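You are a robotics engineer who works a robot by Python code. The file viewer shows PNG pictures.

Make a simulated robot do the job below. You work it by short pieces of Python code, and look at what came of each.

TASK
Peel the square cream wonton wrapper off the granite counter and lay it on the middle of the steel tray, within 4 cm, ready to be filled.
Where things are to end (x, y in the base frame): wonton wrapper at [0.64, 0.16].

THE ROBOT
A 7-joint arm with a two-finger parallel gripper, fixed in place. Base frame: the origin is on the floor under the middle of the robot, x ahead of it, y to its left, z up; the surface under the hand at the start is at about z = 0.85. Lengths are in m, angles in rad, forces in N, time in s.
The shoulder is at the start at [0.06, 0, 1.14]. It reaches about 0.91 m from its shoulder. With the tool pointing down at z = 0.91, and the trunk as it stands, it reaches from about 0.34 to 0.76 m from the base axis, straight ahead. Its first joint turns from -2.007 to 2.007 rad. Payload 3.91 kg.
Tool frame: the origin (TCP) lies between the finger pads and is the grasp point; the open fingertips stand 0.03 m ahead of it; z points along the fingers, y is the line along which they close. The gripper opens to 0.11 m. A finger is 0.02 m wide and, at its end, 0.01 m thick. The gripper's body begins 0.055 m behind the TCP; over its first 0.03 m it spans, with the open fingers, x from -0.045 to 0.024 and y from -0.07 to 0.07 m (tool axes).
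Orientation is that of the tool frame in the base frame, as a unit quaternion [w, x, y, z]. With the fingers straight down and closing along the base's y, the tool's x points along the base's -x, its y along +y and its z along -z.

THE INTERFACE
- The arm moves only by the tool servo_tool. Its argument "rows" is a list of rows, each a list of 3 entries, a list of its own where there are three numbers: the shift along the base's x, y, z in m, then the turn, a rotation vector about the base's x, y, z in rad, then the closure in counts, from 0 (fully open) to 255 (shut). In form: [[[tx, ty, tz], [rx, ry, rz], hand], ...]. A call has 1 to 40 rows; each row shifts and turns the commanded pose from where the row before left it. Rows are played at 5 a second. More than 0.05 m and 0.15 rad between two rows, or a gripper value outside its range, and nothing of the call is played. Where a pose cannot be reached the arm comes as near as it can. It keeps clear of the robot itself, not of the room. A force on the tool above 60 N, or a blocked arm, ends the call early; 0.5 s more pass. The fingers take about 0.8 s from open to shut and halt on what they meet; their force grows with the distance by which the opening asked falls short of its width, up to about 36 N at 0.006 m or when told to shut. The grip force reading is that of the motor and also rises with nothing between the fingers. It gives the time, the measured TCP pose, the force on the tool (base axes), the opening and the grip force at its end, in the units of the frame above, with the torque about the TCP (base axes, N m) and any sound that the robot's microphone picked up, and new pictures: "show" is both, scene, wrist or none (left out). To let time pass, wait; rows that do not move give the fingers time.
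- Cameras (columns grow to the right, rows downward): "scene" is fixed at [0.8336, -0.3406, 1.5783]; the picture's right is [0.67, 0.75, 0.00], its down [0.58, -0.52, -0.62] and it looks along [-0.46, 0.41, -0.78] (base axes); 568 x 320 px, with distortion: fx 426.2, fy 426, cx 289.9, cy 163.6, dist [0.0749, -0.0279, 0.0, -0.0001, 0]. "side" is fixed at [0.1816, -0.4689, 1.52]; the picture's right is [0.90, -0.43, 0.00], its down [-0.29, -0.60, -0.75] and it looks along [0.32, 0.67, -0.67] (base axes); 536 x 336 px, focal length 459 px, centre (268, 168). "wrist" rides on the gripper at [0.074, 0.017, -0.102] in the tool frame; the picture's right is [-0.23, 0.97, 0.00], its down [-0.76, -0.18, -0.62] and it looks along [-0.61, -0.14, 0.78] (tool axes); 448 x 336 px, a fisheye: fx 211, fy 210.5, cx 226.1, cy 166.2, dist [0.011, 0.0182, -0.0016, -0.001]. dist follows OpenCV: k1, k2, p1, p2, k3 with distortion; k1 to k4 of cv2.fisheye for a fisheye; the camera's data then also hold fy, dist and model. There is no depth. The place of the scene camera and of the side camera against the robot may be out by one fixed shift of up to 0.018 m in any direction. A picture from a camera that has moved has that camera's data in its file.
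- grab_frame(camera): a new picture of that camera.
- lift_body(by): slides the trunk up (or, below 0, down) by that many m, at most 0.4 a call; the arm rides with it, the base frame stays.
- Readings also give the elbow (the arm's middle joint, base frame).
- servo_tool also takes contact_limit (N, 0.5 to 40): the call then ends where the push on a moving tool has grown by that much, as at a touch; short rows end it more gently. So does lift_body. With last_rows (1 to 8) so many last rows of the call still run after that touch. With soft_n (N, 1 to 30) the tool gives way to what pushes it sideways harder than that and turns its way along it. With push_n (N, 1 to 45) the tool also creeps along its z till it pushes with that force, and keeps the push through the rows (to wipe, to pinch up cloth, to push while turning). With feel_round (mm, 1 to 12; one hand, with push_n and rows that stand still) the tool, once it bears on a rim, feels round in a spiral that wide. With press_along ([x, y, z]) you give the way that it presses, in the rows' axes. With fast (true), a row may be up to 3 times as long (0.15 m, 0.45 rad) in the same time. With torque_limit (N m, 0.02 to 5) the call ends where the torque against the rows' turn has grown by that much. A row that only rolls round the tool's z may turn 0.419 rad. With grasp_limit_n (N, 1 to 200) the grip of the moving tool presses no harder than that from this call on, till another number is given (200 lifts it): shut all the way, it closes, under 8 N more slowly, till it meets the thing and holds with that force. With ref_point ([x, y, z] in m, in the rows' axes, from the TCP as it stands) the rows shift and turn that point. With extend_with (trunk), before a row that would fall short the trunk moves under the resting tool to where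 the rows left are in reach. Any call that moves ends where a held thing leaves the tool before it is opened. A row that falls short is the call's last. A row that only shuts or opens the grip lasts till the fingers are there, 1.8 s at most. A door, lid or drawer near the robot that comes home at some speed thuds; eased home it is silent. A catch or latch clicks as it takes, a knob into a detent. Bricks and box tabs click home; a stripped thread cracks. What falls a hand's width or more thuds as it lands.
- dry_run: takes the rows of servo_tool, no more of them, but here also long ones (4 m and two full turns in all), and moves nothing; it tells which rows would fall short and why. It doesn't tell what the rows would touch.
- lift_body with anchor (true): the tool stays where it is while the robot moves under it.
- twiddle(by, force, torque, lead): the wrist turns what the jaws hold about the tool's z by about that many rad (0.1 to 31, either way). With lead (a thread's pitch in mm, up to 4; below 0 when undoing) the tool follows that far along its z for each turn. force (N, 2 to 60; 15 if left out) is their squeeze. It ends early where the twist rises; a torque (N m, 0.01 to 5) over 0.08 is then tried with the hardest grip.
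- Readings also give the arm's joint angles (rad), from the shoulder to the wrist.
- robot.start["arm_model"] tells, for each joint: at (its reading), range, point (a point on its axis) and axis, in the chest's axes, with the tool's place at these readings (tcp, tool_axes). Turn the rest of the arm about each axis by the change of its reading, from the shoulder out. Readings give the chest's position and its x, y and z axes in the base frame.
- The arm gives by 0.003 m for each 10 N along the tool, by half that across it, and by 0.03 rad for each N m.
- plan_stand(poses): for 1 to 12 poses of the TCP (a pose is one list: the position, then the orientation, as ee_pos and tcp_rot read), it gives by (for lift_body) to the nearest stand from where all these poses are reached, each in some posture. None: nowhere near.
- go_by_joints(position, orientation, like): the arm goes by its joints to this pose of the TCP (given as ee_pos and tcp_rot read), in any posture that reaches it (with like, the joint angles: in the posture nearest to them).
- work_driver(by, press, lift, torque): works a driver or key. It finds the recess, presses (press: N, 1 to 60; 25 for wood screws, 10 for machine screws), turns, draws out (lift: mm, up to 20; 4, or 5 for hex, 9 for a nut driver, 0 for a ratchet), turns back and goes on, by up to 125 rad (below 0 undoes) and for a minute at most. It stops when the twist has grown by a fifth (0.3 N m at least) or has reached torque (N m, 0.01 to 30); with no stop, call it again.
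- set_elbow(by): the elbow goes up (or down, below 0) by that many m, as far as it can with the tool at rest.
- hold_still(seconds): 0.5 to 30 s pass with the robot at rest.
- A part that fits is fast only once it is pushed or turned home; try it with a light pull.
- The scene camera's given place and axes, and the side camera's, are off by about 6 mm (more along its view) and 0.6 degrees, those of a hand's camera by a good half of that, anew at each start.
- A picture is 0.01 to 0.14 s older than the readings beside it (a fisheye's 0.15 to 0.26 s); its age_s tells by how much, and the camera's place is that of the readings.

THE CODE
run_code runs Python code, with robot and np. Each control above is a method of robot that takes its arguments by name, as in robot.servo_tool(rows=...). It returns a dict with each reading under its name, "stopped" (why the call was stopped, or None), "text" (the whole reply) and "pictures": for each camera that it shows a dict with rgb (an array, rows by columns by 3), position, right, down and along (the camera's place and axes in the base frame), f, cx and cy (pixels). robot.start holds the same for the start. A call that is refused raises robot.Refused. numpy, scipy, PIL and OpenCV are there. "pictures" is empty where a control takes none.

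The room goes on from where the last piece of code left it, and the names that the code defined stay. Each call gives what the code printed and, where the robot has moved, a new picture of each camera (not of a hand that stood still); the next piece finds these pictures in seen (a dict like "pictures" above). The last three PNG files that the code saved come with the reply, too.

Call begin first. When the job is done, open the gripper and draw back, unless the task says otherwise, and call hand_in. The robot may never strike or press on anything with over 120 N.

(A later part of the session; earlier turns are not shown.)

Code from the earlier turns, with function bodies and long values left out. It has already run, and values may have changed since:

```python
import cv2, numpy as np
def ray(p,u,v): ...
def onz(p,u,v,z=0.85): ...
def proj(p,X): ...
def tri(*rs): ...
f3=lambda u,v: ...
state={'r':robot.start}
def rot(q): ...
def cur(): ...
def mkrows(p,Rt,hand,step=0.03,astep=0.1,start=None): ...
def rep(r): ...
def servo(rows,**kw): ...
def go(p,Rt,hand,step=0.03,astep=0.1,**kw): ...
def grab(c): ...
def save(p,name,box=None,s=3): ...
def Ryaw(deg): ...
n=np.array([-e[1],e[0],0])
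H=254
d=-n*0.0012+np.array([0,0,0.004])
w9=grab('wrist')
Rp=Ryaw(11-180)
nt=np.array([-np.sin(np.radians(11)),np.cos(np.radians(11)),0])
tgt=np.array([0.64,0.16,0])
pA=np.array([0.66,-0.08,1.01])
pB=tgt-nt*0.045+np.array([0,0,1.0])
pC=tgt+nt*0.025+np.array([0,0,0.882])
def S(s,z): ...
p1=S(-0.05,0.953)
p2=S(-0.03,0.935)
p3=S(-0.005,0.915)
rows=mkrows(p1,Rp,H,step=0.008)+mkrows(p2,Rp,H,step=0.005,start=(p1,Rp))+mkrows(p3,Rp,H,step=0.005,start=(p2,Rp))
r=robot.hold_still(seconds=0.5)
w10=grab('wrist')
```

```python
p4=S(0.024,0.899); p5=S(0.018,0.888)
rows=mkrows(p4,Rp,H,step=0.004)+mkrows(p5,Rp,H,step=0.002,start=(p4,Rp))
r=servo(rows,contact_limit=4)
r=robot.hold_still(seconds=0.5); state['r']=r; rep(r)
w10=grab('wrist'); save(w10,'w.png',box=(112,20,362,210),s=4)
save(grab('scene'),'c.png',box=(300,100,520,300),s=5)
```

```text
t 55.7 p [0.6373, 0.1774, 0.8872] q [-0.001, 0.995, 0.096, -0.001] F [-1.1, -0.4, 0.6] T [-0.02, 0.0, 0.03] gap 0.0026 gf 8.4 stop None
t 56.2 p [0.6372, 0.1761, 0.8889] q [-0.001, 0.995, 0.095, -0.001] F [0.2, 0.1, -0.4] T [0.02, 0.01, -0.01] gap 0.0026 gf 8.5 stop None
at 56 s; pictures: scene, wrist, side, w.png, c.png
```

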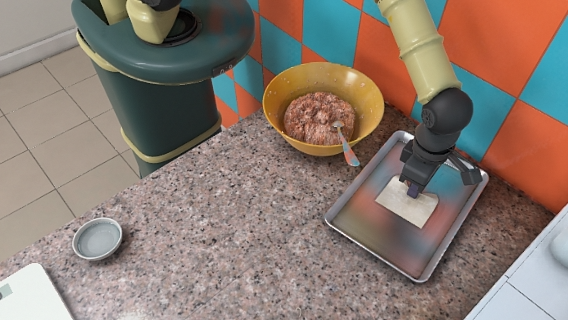

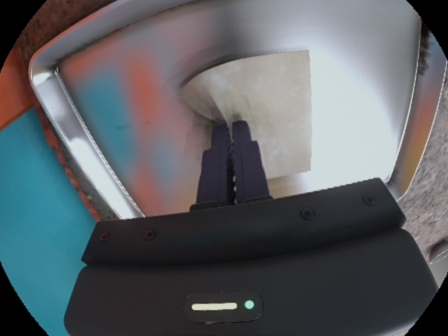

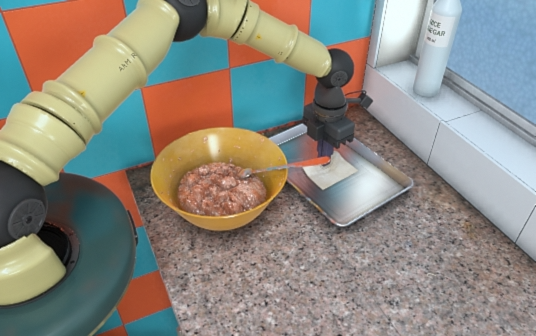

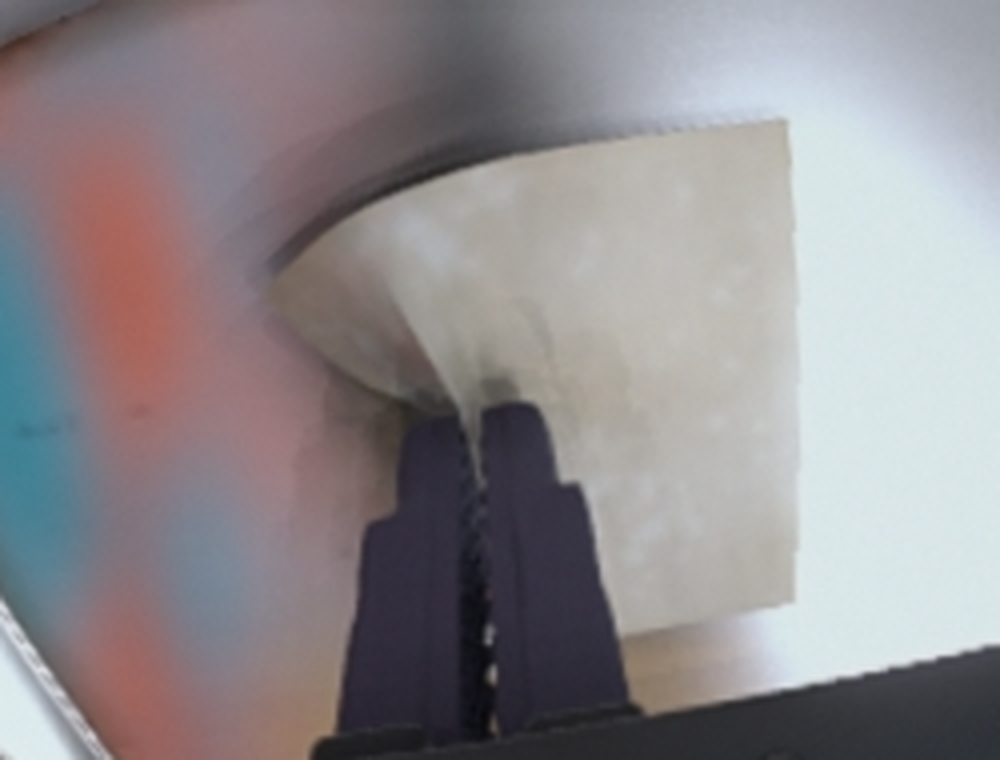

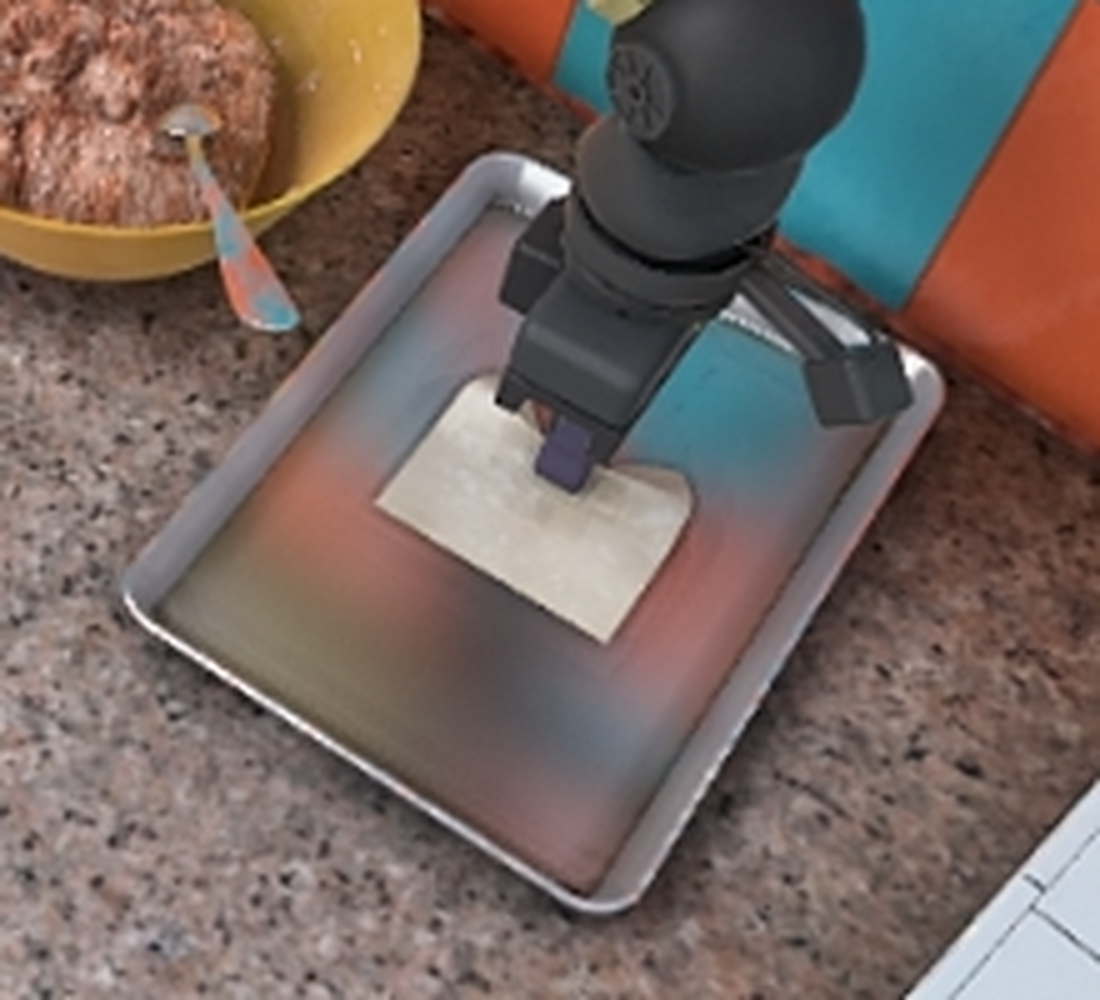

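```python
r=servo([[[0,0,0],[0,0,0],h] for h in (244,234,224,214,204,194,184,174,174,174)])
r=robot.hold_still(seconds=1); state['r']=r; rep(r)
w10=grab('wrist'); save(w10,'w.png',box=(112,20,362,210),s=4)
save(grab('scene'),'c.png',box=(300,100,520,300),s=5)
```

```text
t 59.5 p [0.6368, 0.1783, 0.8878] q [0.002, 0.995, 0.099, 0.0] F [0.5, -0.3, 0.2] T [-0.01, 0.03, 0.0] gap 0.0355 gf 0.0 stop None
t 60.5 p [0.6368, 0.178, 0.8876] q [0.001, 0.995, 0.098, 0.001] F [-0.5, 0.0, 0.0] T [0.03, -0.03, 0.02] gap 0.0355 gf 0.1 stop None
at 60 s; pictures: scene, wrist, side, w.png, c.png
```

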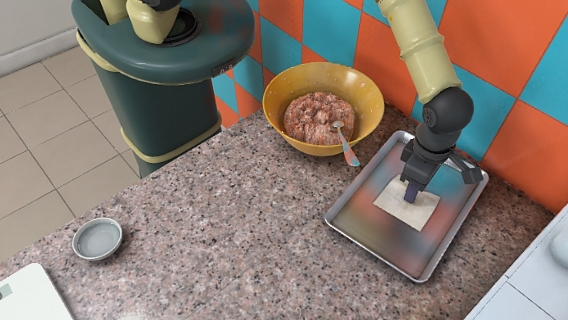

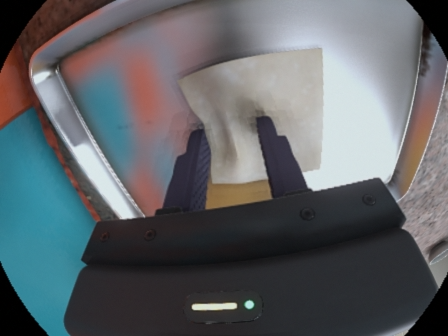

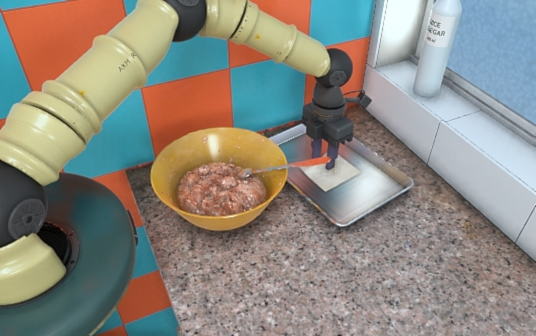

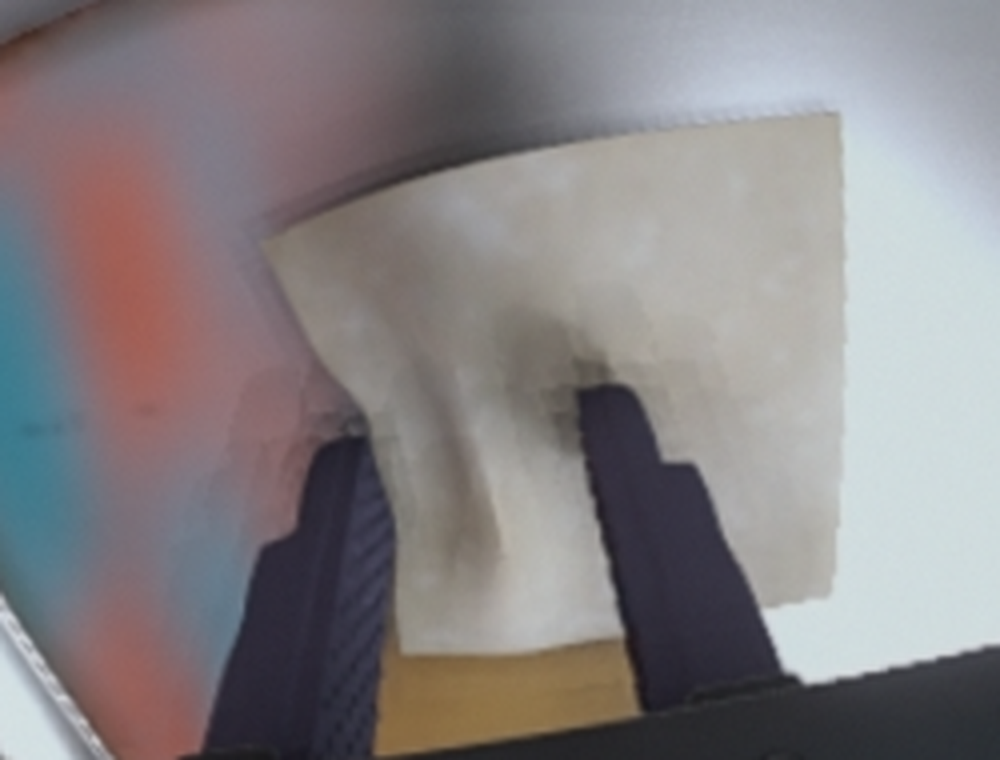

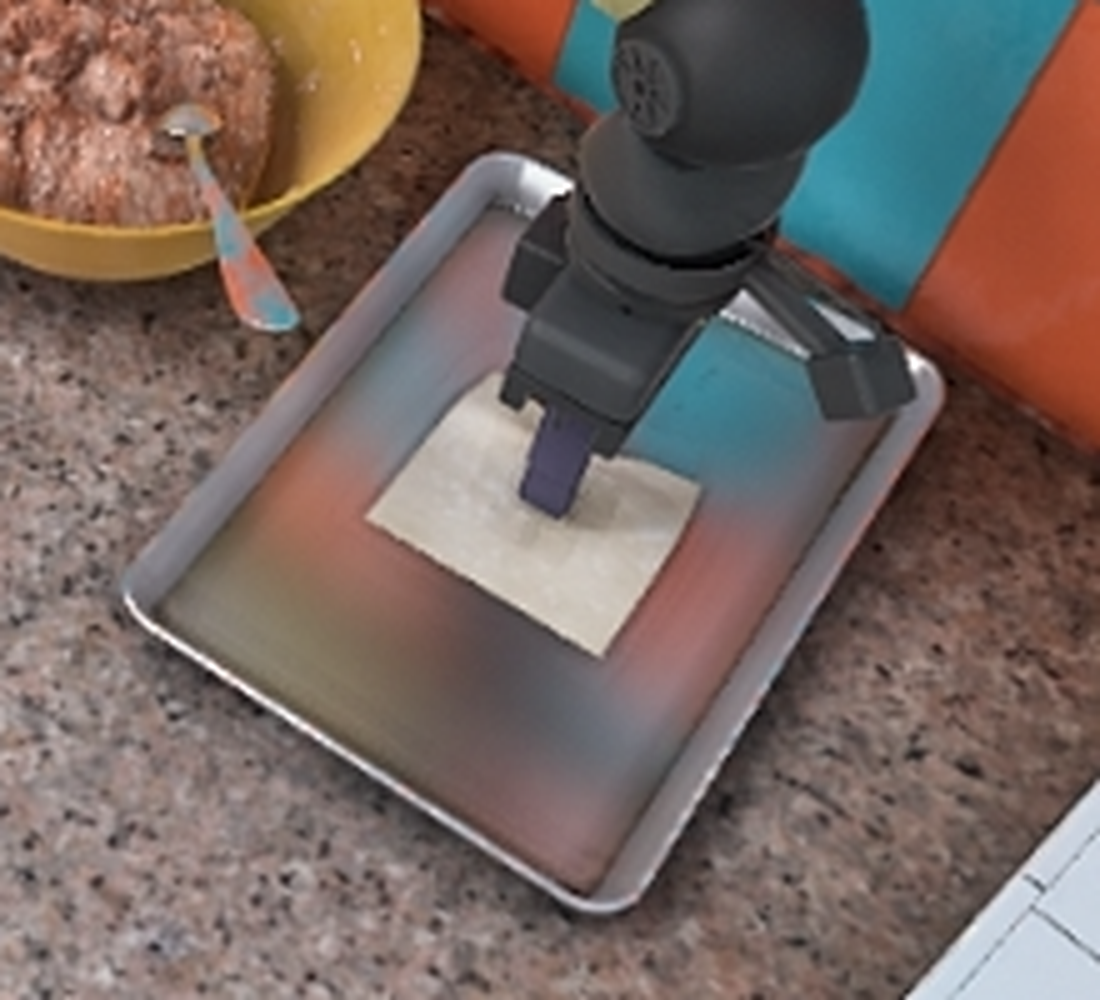

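```python
r=servo([[[0,0,0],[0,0,0],h] for h in (164,154,144,144)])
p,_=cur()
r=go([p[0],p[1],0.935],Rp,144,step=0.006)
r=robot.hold_still(seconds=3); state['r']=r; rep(r)
w11=grab('wrist'); save(w11,'w.png',box=(112,0,362,190),s=4)
save(grab('side'),'s.png',box=(280,120,390,220),s=8)
save(grab('scene'),'c.png',box=(350,150,470,250),s=8)
```

```text
t 61.6 p [0.6365, 0.1803, 0.8879] q [0.001, 0.995, 0.098, 0.001] F [1.0, 0.5, 0.1] T [0.01, -0.03, 0.01] gap 0.0483 gf 0.2 stop None
t 63.7 p [0.6344, 0.1807, 0.9372] q [0.002, 0.995, 0.098, 0.001] F [-1.0, 0.3, 0.2] T [-0.02, -0.01, -0.01] gap 0.0483 gf 0.1 stop None
t 66.7 p [0.637, 0.1785, 0.9354] q [0.002, 0.995, 0.097, 0.001] F [-0.4, 0.2, -0.4] T [-0.01, 0.03, -0.03] gap 0.0483 gf 0.1 stop None
at 67 s; pictures: scene, wrist, side, w.png, s.png, c.png
```

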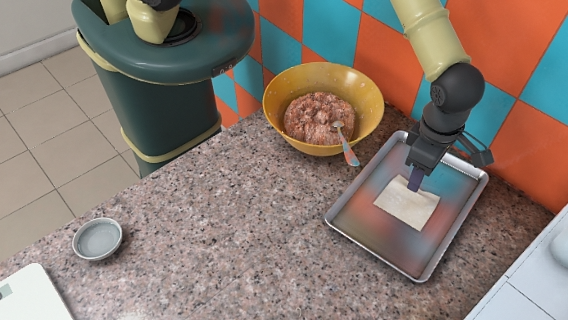

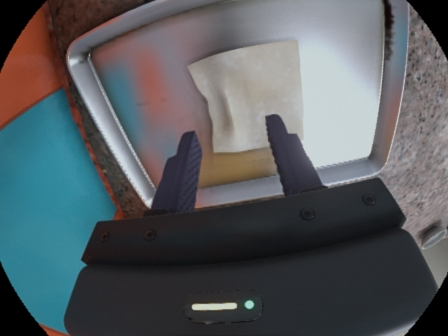

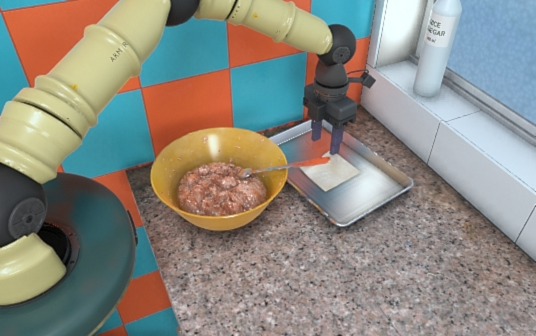

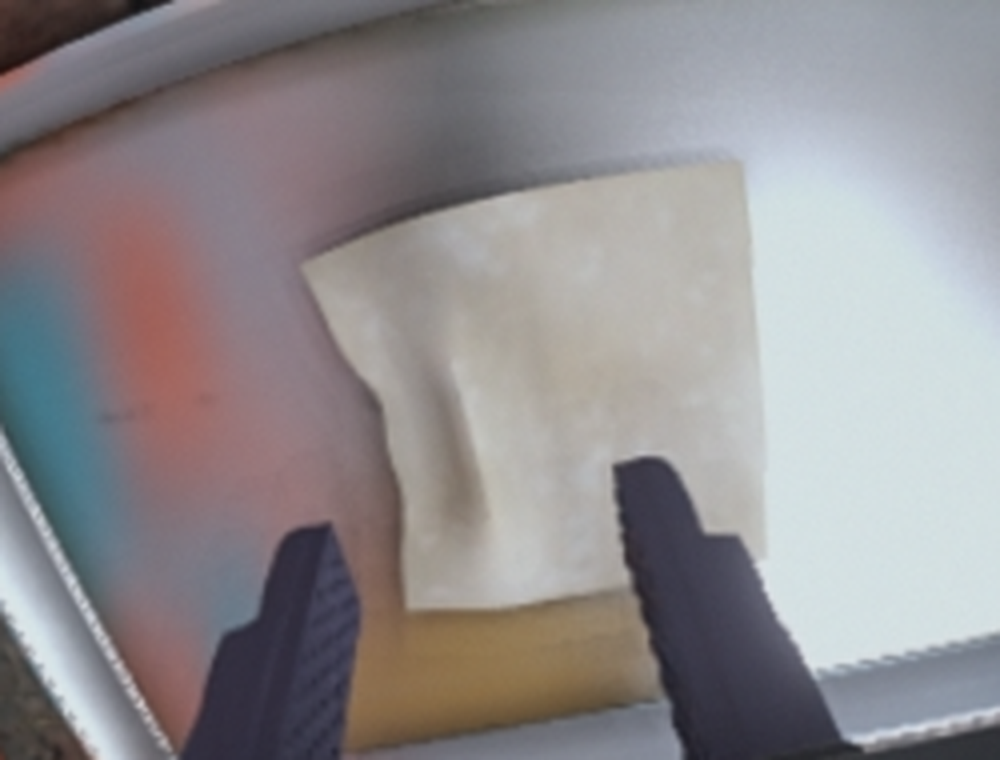

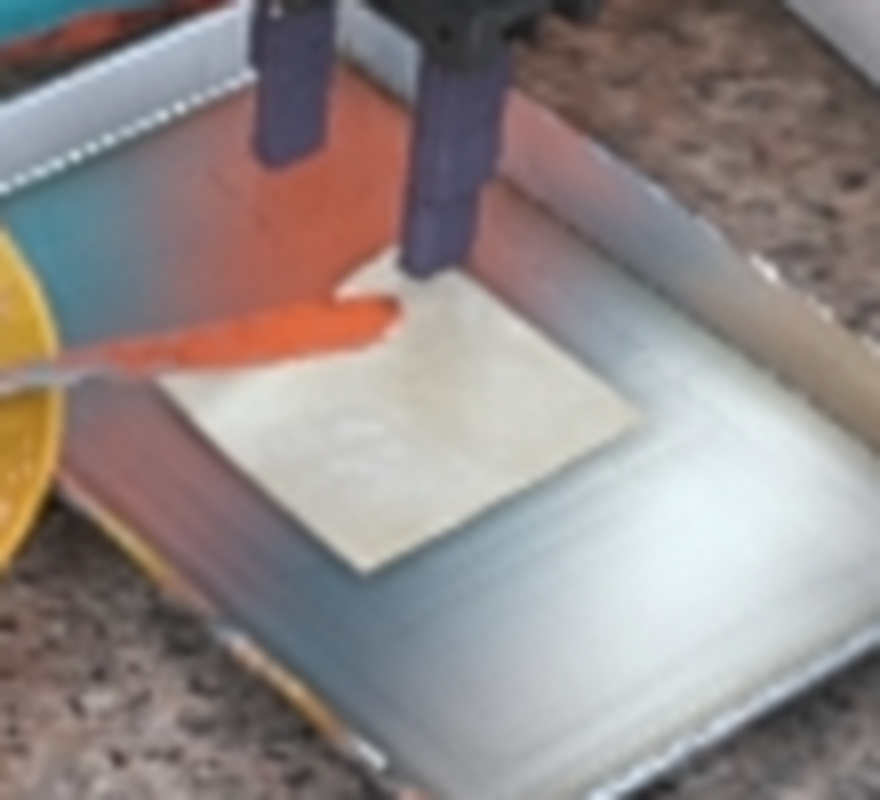

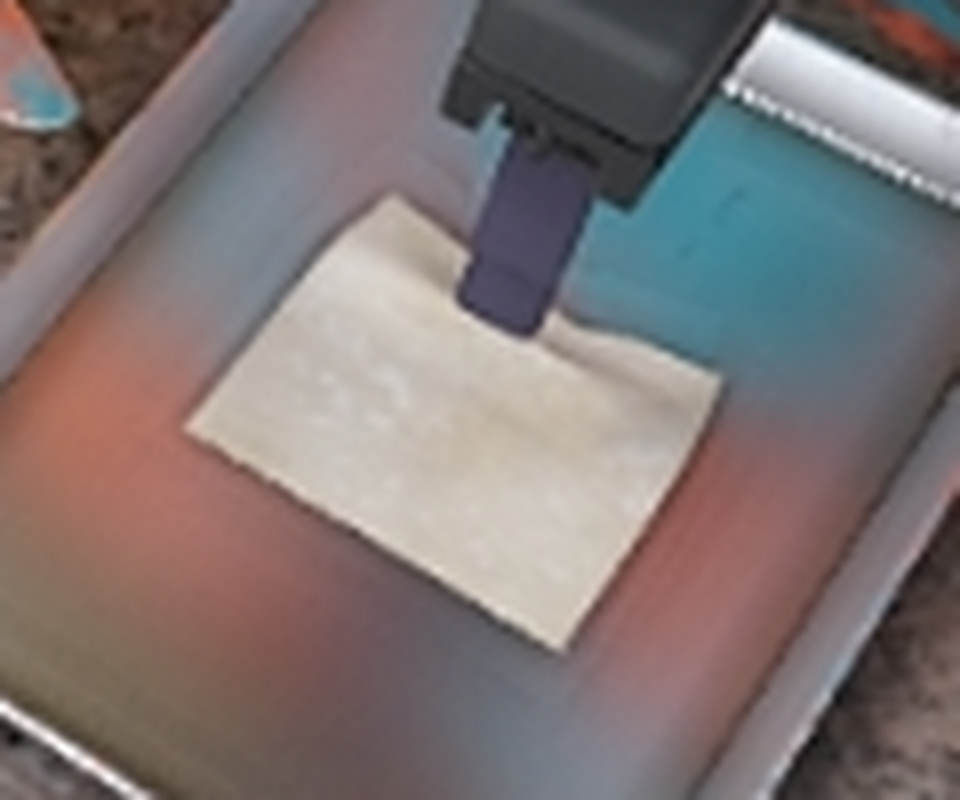

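```python
fc=lambda u,v,x0,y0,s:(x0+(u+.5)/s-.5,y0+(v+.5)/s-.5)
Cw=np.array([onz(w11,*fc(u,v,112,0,4),0.853) for u,v in [(300,265),(742,160),(766,556),(408,610)]])
print(Cw,Cw.mean(0),[np.linalg.norm(Cw[i]-Cw[(i+1)%4]) for i in range(4)])
et=np.array([nt[1],-nt[0],0])
for u,v,z in [(455,370,.859),(475,440,.859),(492,520,.859),(385,420,.854)]:
    X=onz(w11,*fc(u,v,112,0,4),z); print(X,(X-tgt)@nt,(X-tgt)@et)
r=go(S(0.018,0.90),Rp,252,step=0.005)
r=robot.hold_still(seconds=0.6); state['r']=r; rep(r)
w12=grab('wrist'); save(w12,'w.png',box=(112,20,362,210),s=4)
```

```text
[[0.6767 0.2103 0.853 ]
 [0.699  0.1163 0.853 ]
 [0.5996 0.0982 0.853 ]
 [0.5851 0.1929 0.853 ]] [0.6401 0.1544 0.853 ] [np.float64(0.09663512085623178), np.float64(0.1009831853678526), np.float64(0.09580305566334867), np.float64(0.09323563866844137)]
[0.6523 0.178  0.859 ] 0.015353314718459753 0.015562993751772447
[0.6354 0.1741 0.859 ] 0.014758618172903026 -0.0017786272506672457
[0.6146 0.1706 0.859 ] 0.01527335697425046 -0.022939546231298156
[0.6392 0.1945 0.854 ] 0.03405458427351425 0.005831023962149412
t 68.8 p [0.6367, 0.1775, 0.8996] q [0.0, 0.996, 0.093, -0.003] F [0.3, -0.1, -1.3] T [0.02, -0.01, 0.03] gap 0.0171 gf 0.0 stop None
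t 69.4 p [0.6353, 0.1784, 0.9] q [-0.002, 0.996, 0.095, -0.001] F [0.7, 0.1, 0.0] T [-0.01, 0.01, 0.01] gap 0.0067 gf 0.0 stop None
at 70 s; pictures: scene, wrist, side, w.png
```

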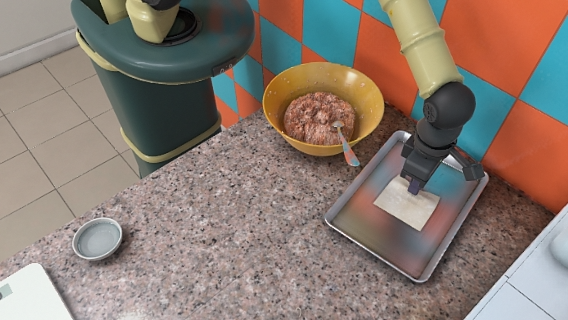

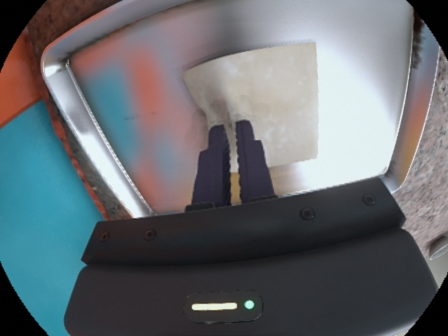

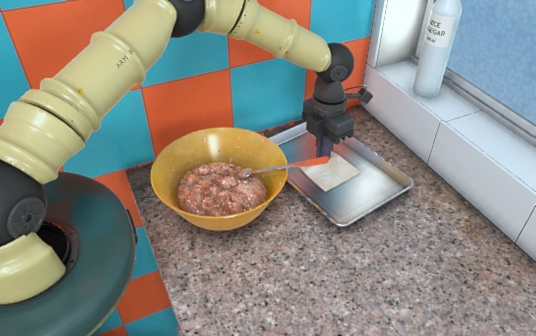

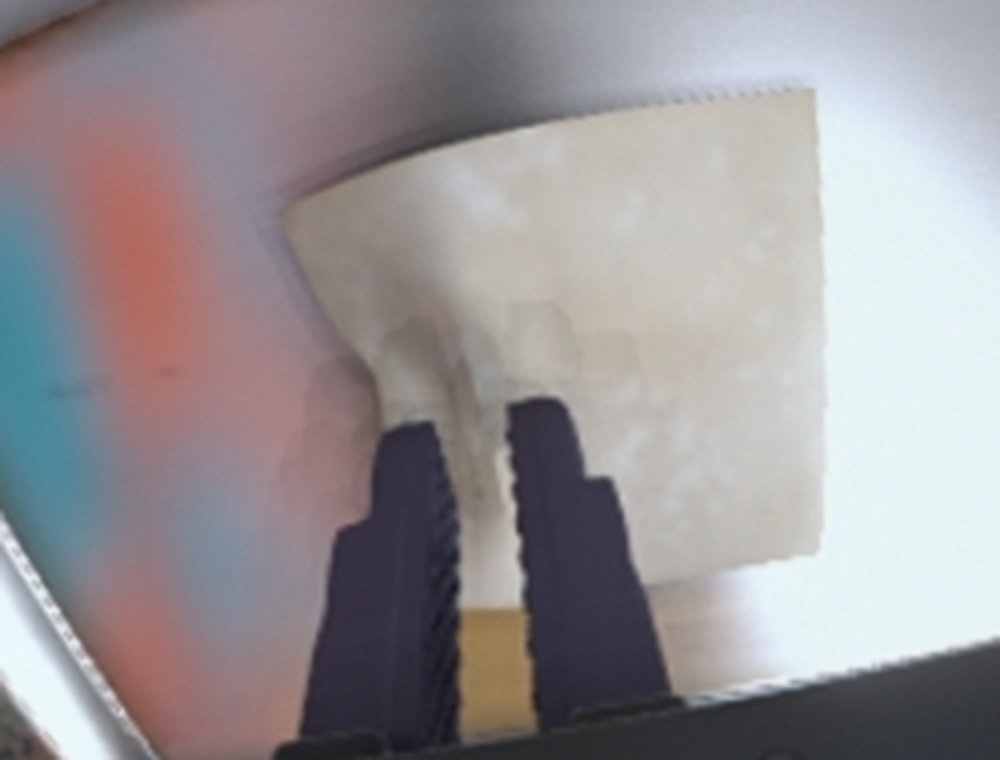

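```python
r=servo([[[0,0,0],[0,0,0],255]]*5,grasp_limit_n=10)
r=go(S(0.017,0.894),Rp,255,step=0.003)
r=servo([[[0,0,-0.001],[0,0,0],255]]*16,contact_limit=3)
r=servo([[[0,0,0],[0,0,0],255]]*10,push_n=3)
save(grab('wrist'),'w0.png',box=(112,20,362,210),s=4)
p,_=cur()
r=go([p[0],p[1],0.92],Rp,255,step=0.005)
r=robot.hold_still(seconds=1); state['r']=r; rep(r)
w12=grab('wrist'); save(w12,'w.png',box=(112,20,362,210),s=4)
save(grab('scene'),'c.png',box=(350,150,470,250),s=8)
```

```text
t 70.8 p [0.6376, 0.1768, 0.8997] q [-0.002, 0.996, 0.095, -0.001] F [-0.2, 0.4, 0.1] T [0.02, 0.03, -0.04] gap 0.0 gf 2.2 stop None
t 71.6 p [0.636, 0.1778, 0.8941] q [-0.002, 0.996, 0.093, -0.002] F [0.1, -0.4, -0.2] T [-0.03, 0.0, -0.01] gap 0.0 gf 3.0 stop None
t 74.7 p [0.6352, 0.1763, 0.8831] q [-0.003, 0.996, 0.094, -0.001] F [0.6, -0.1, 1.0] T [-0.01, 0.01, -0.01] gap 0.0 gf 2.3 stop stopped in row 13: the force on the tool changed by as much as was asked; the commanded pose now lies on the row's line, as far along as the tool got
t 76.8 p [0.6357, 0.1785, 0.8824] q [-0.002, 0.995, 0.095, -0.001] F [0.3, 0.1, 3.2] T [-0.07, -0.01, -0.02] gap 0.0 gf 3.1 stop None
t 79.0 p [0.6348, 0.1756, 0.918] q [0.001, 0.996, 0.094, 0.002] F [-0.3, -0.5, 0.3] T [-0.01, -0.01, -0.01] gap 0.0 gf 2.9 stop None
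t 80.0 p [0.6344, 0.1761, 0.9204] q [0.001, 0.995, 0.095, 0.001] F [-0.2, -0.2, 0.3] T [0.0, -0.03, 0.01] gap 0.0 gf 3.3 stop None
at 80 s; pictures: scene, wrist, side, w0.png, w.png, c.png
```

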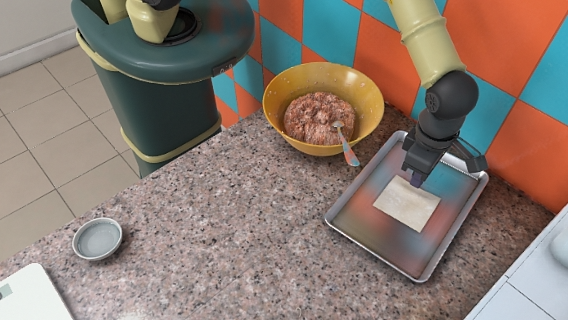

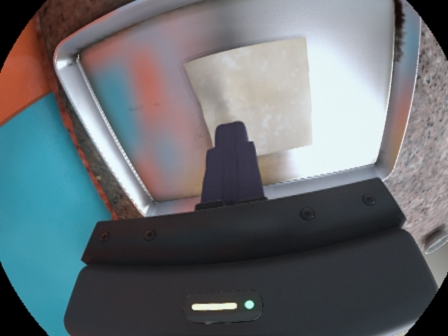

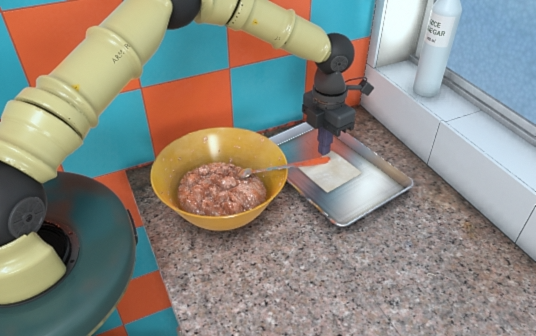

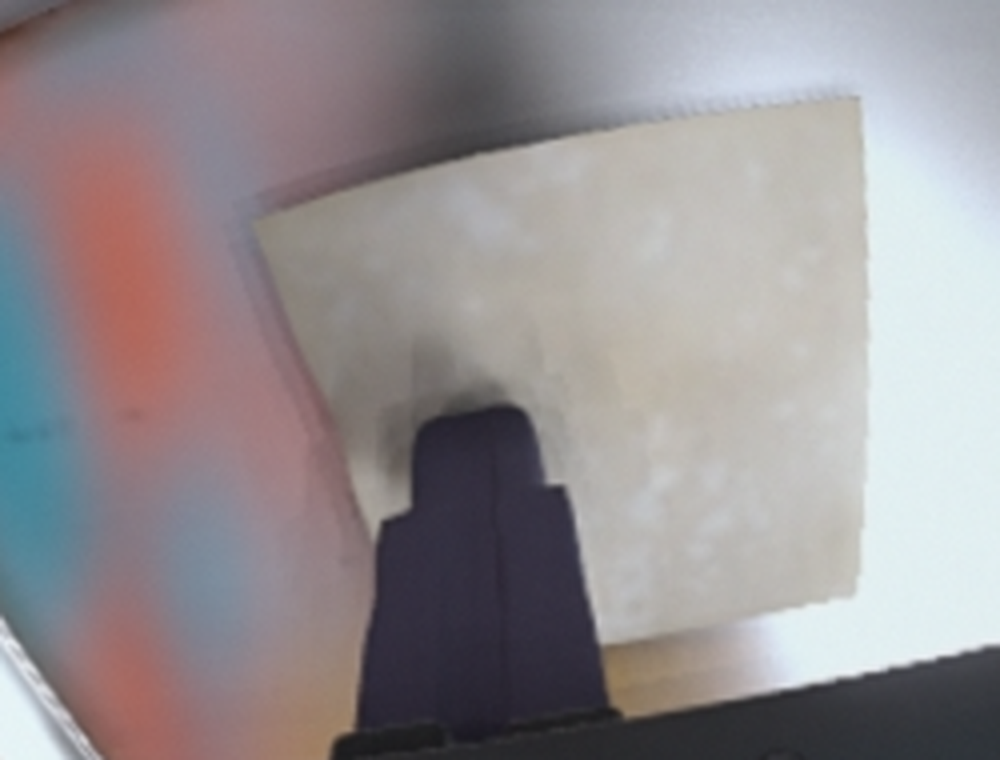

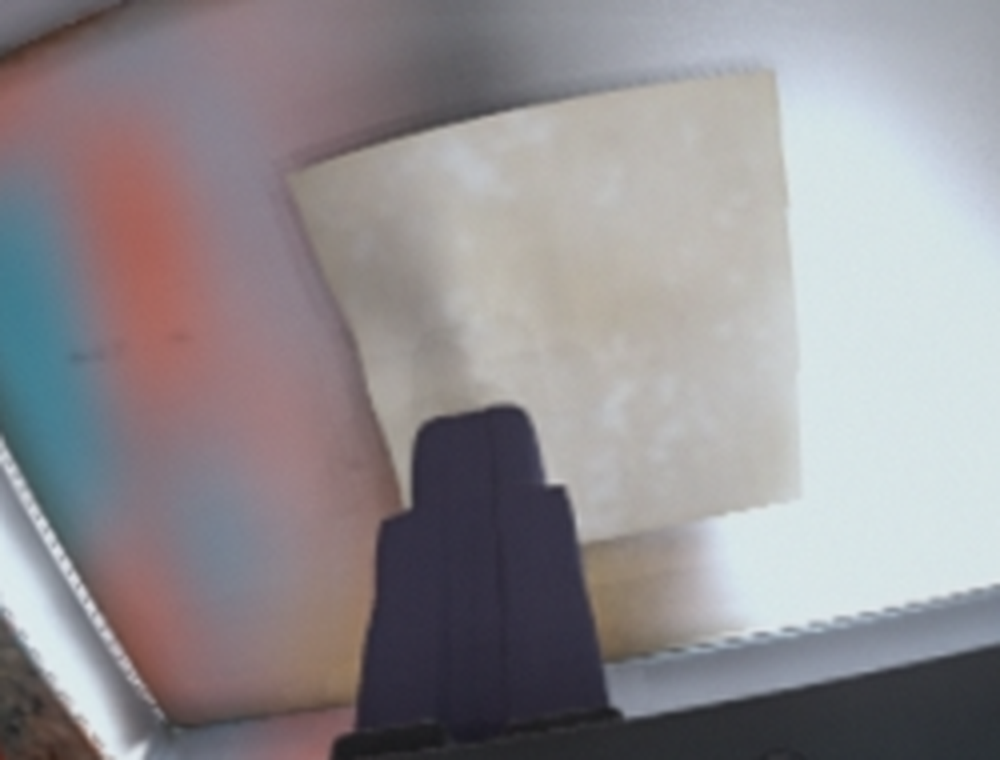

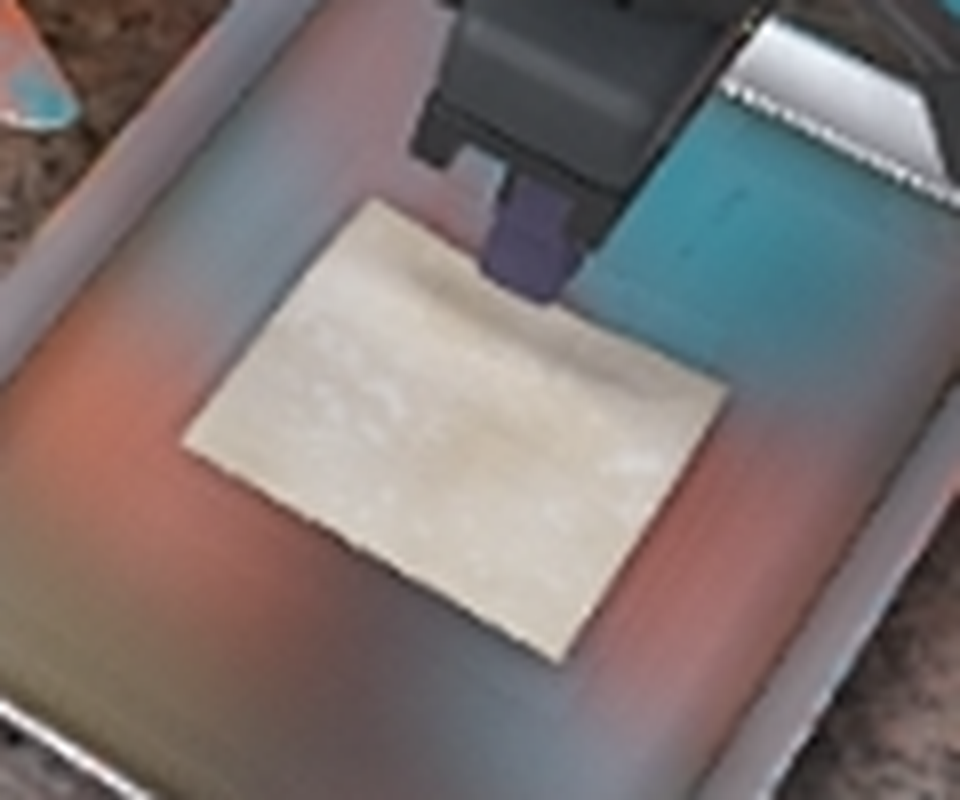

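```python
for eo in (0.018,-0.018):
    r=go(S(0.018,0.90)+et*eo,Rp,255,step=0.006)
    r=go(S(0.018,0.891)+et*eo,Rp,255,step=0.003)
    r=servo([[[0,0,-0.001],[0,0,0],255]]*13,contact_limit=3)
    r=servo([[[0,0,0],[0,0,0],255]]*10,push_n=3)
    p,_=cur()
    r=go([p[0],p[1],0.905],Rp,255,step=0.005)
r=go(S(0.01,0.96),Rp,255,step=0.01)
r=servo([[[0,0,0],[0,0,0],0]]*5,grasp_limit_n=200)
r=robot.hold_still(seconds=2); state['r']=r; rep(r)
w13=grab('wrist'); save(w13,'w.png',box=(112,0,362,190),s=4)
save(grab('scene'),'c.png',box=(350,150,470,250),s=8)
```

```text
t 82.2 p [0.6562, 0.1804, 0.8993] q [0.001, 0.995, 0.095, 0.001] F [-0.5, 0.5, 0.1] T [0.01, -0.03, 0.03] gap 0.0 gf 2.7 stop None
t 83.0 p [0.6542, 0.1821, 0.89] q [0.002, 0.995, 0.095, 0.001] F [1.3, -1.3, -0.7] T [0.01, 0.0, 0.01] gap 0.0 gf 2.8 stop None
t 85.6 p [0.6535, 0.1823, 0.8834] q [0.001, 0.995, 0.095, 0.001] F [-0.2, 0.3, 0.4] T [-0.01, 0.0, -0.03] gap 0.0 gf 3.1 stop stopped in row 11: the force on the tool changed by as much as was asked; the commanded pose now lies on the row's line, as far along as the tool got
t 87.8 p [0.6543, 0.1835, 0.8831] q [0.001, 0.995, 0.095, 0.002] F [-0.5, 0.0, 3.1] T [-0.01, 0.01, 0.01] gap 0.0 gf 2.6 stop None
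t 89.3 p [0.6513, 0.1853, 0.9045] q [-0.002, 0.995, 0.1, -0.002] F [0.2, -0.1, 0.7] T [0.0, -0.06, 0.0] gap 0.0 gf 3.1 stop None
t 91.6 p [0.6207, 0.1713, 0.9001] q [0.001, 0.996, 0.094, -0.006] F [0.8, 0.0, -0.2] T [-0.01, 0.04, -0.02] gap 0.0 gf 3.0 stop None
t 93.5 p [0.6201, 0.1748, 0.8914] q [0.001, 0.995, 0.095, 0.001] F [-0.2, -0.3, 0.3] T [0.01, -0.06, -0.02] gap 0.0 gf 2.7 stop None
t 96.1 p [0.6199, 0.1751, 0.8836] q [0.001, 0.995, 0.096, 0.001] F [-0.5, 0.0, 2.1] T [-0.02, -0.04, 0.0] gap 0.0 gf 3.2 stop stopped in row 11: the force on the tool changed by as much as was asked; the commanded pose now lies on the row's line, as far along as the tool got
t 98.3 p [0.6199, 0.1751, 0.8836] q [0.001, 0.995, 0.096, 0.001] F [-0.9, -0.7, 4.2] T [-0.03, 0.02, -0.02] gap 0.0 gf 2.9 stop None
t 99.9 p [0.6214, 0.1741, 0.9024] q [0.001, 0.996, 0.094, 0.001] F [-0.5, 0.3, -1.1] T [-0.01, 0.02, 0.01] gap 0.0 gf 2.4 stop None
t 101.8 p [0.6364, 0.1698, 0.9628] q [0.001, 0.996, 0.094, 0.002] F [-0.1, 0.6, -0.2] T [-0.02, -0.06, 0.0] gap 0.0 gf 2.9 stop None
t 103.5 p [0.6366, 0.1706, 0.9619] q [0.001, 0.995, 0.097, 0.003] F [0.0, -0.1, 0.7] T [-0.02, 0.01, 0.0] gap 0.11 gf 0.0 stop None
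t 105.5 p [0.6373, 0.1713, 0.9624] q [0.001, 0.995, 0.097, 0.003] F [0.0, -0.1, 0.4] T [-0.02, 0.02, 0.0] gap 0.11 gf 0.1 stop None
at 106 s; pictures: scene, wrist, side, w.png, c.png
```

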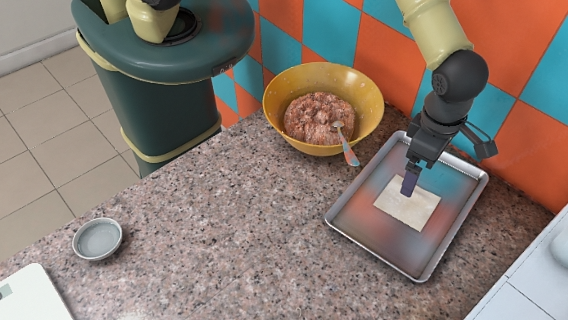

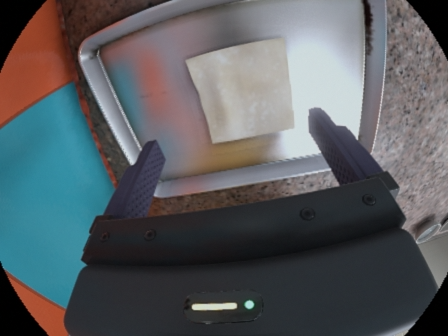

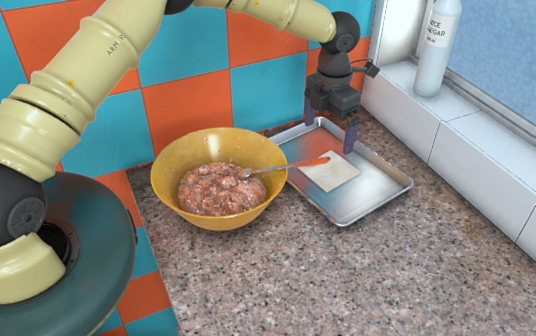

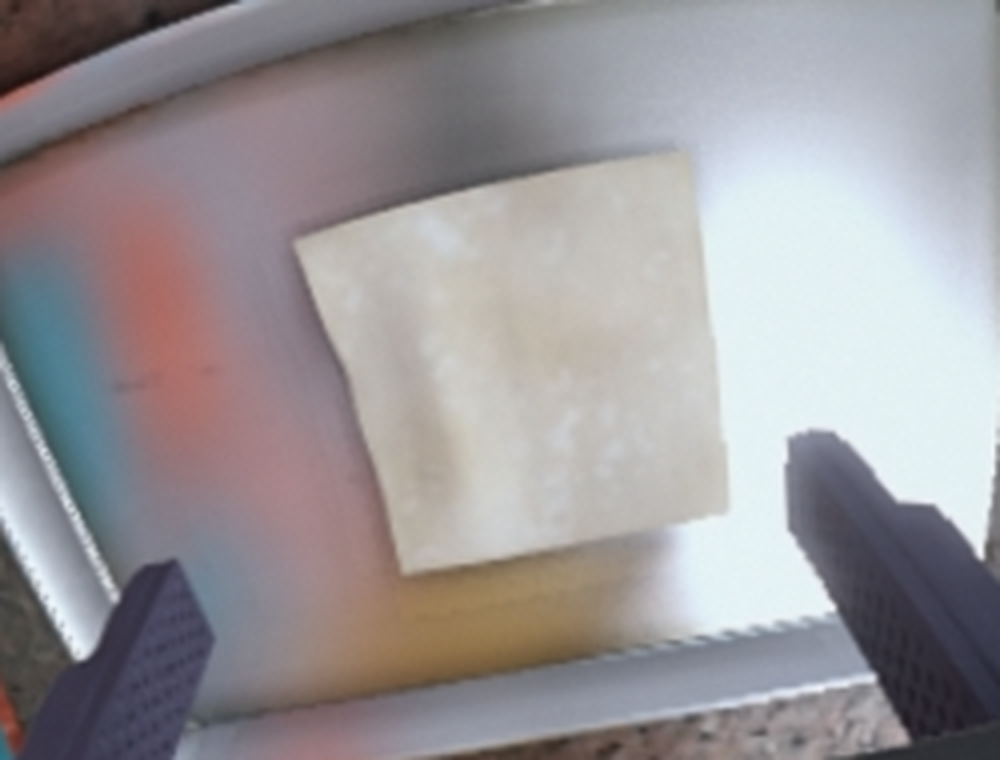

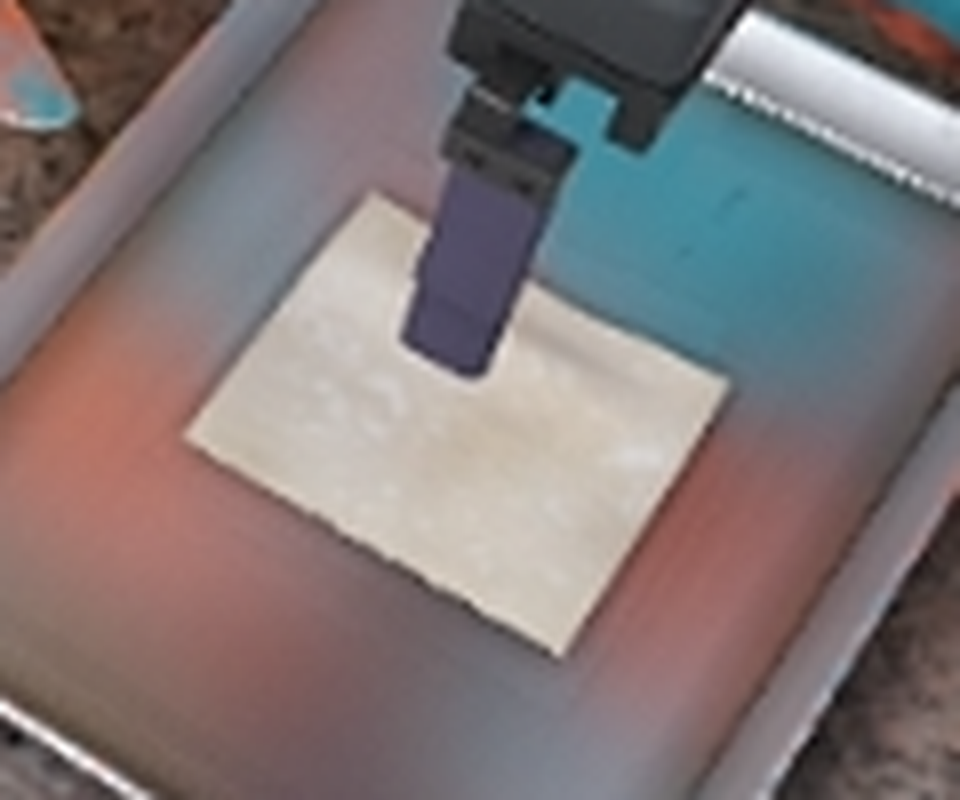

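```python
Cw=np.array([onz(w13,*fc(u,v,112,0,4),0.853) for u,v in [(293,242),(688,149),(728,512),(403,576)]])
print(Cw.mean(0),[round(np.linalg.norm(Cw[i]-Cw[(i+1)%4]),4) for i in range(4)])
r=go([0.637,0.16,1.09],Rp,0,step=0.02)
r=go([0.50,-0.10,1.12],Rp,0,step=0.025)
r=robot.hold_still(seconds=3); state['r']=r; rep(r)
sc=grab('scene'); sd=grab('side')
Cs=np.array([onz(sc,*fc(u,v,350,150,8),0.853) for u,v in [(372,192),(732,380),(560,658),(185,436)]])
print('scene centre',Cs.mean(0))
save(sc,'c.png'); save(sd,'s.png')
```

```text
[0.6391 0.1533 0.853 ] [np.float64(0.0979), np.float64(0.1025), np.float64(0.0968), np.float64(0.101)]
t 108.2 p [0.638, 0.1633, 1.09] q [-0.003, 0.995, 0.098, 0.0] F [0.0, -0.9, -0.6] T [0.0, 0.01, -0.01] gap 0.11 gf 0.1 stop None
t 111.2 p [0.4995, -0.1011, 1.1184] q [-0.001, 0.995, 0.097, -0.002] F [0.0, -0.1, 1.4] T [0.0, 0.02, -0.01] gap 0.11 gf 0.1 stop None
t 114.2 p [0.4977, -0.1004, 1.1188] q [-0.002, 0.996, 0.091, -0.002] F [0.2, 0.1, 0.4] T [0.0, -0.03, -0.01] gap 0.11 gf 0.1 stop None
scene centre [0.6331 0.1563 0.853 ]
at 114 s; pictures: scene, wrist, side, c.png, s.png
```

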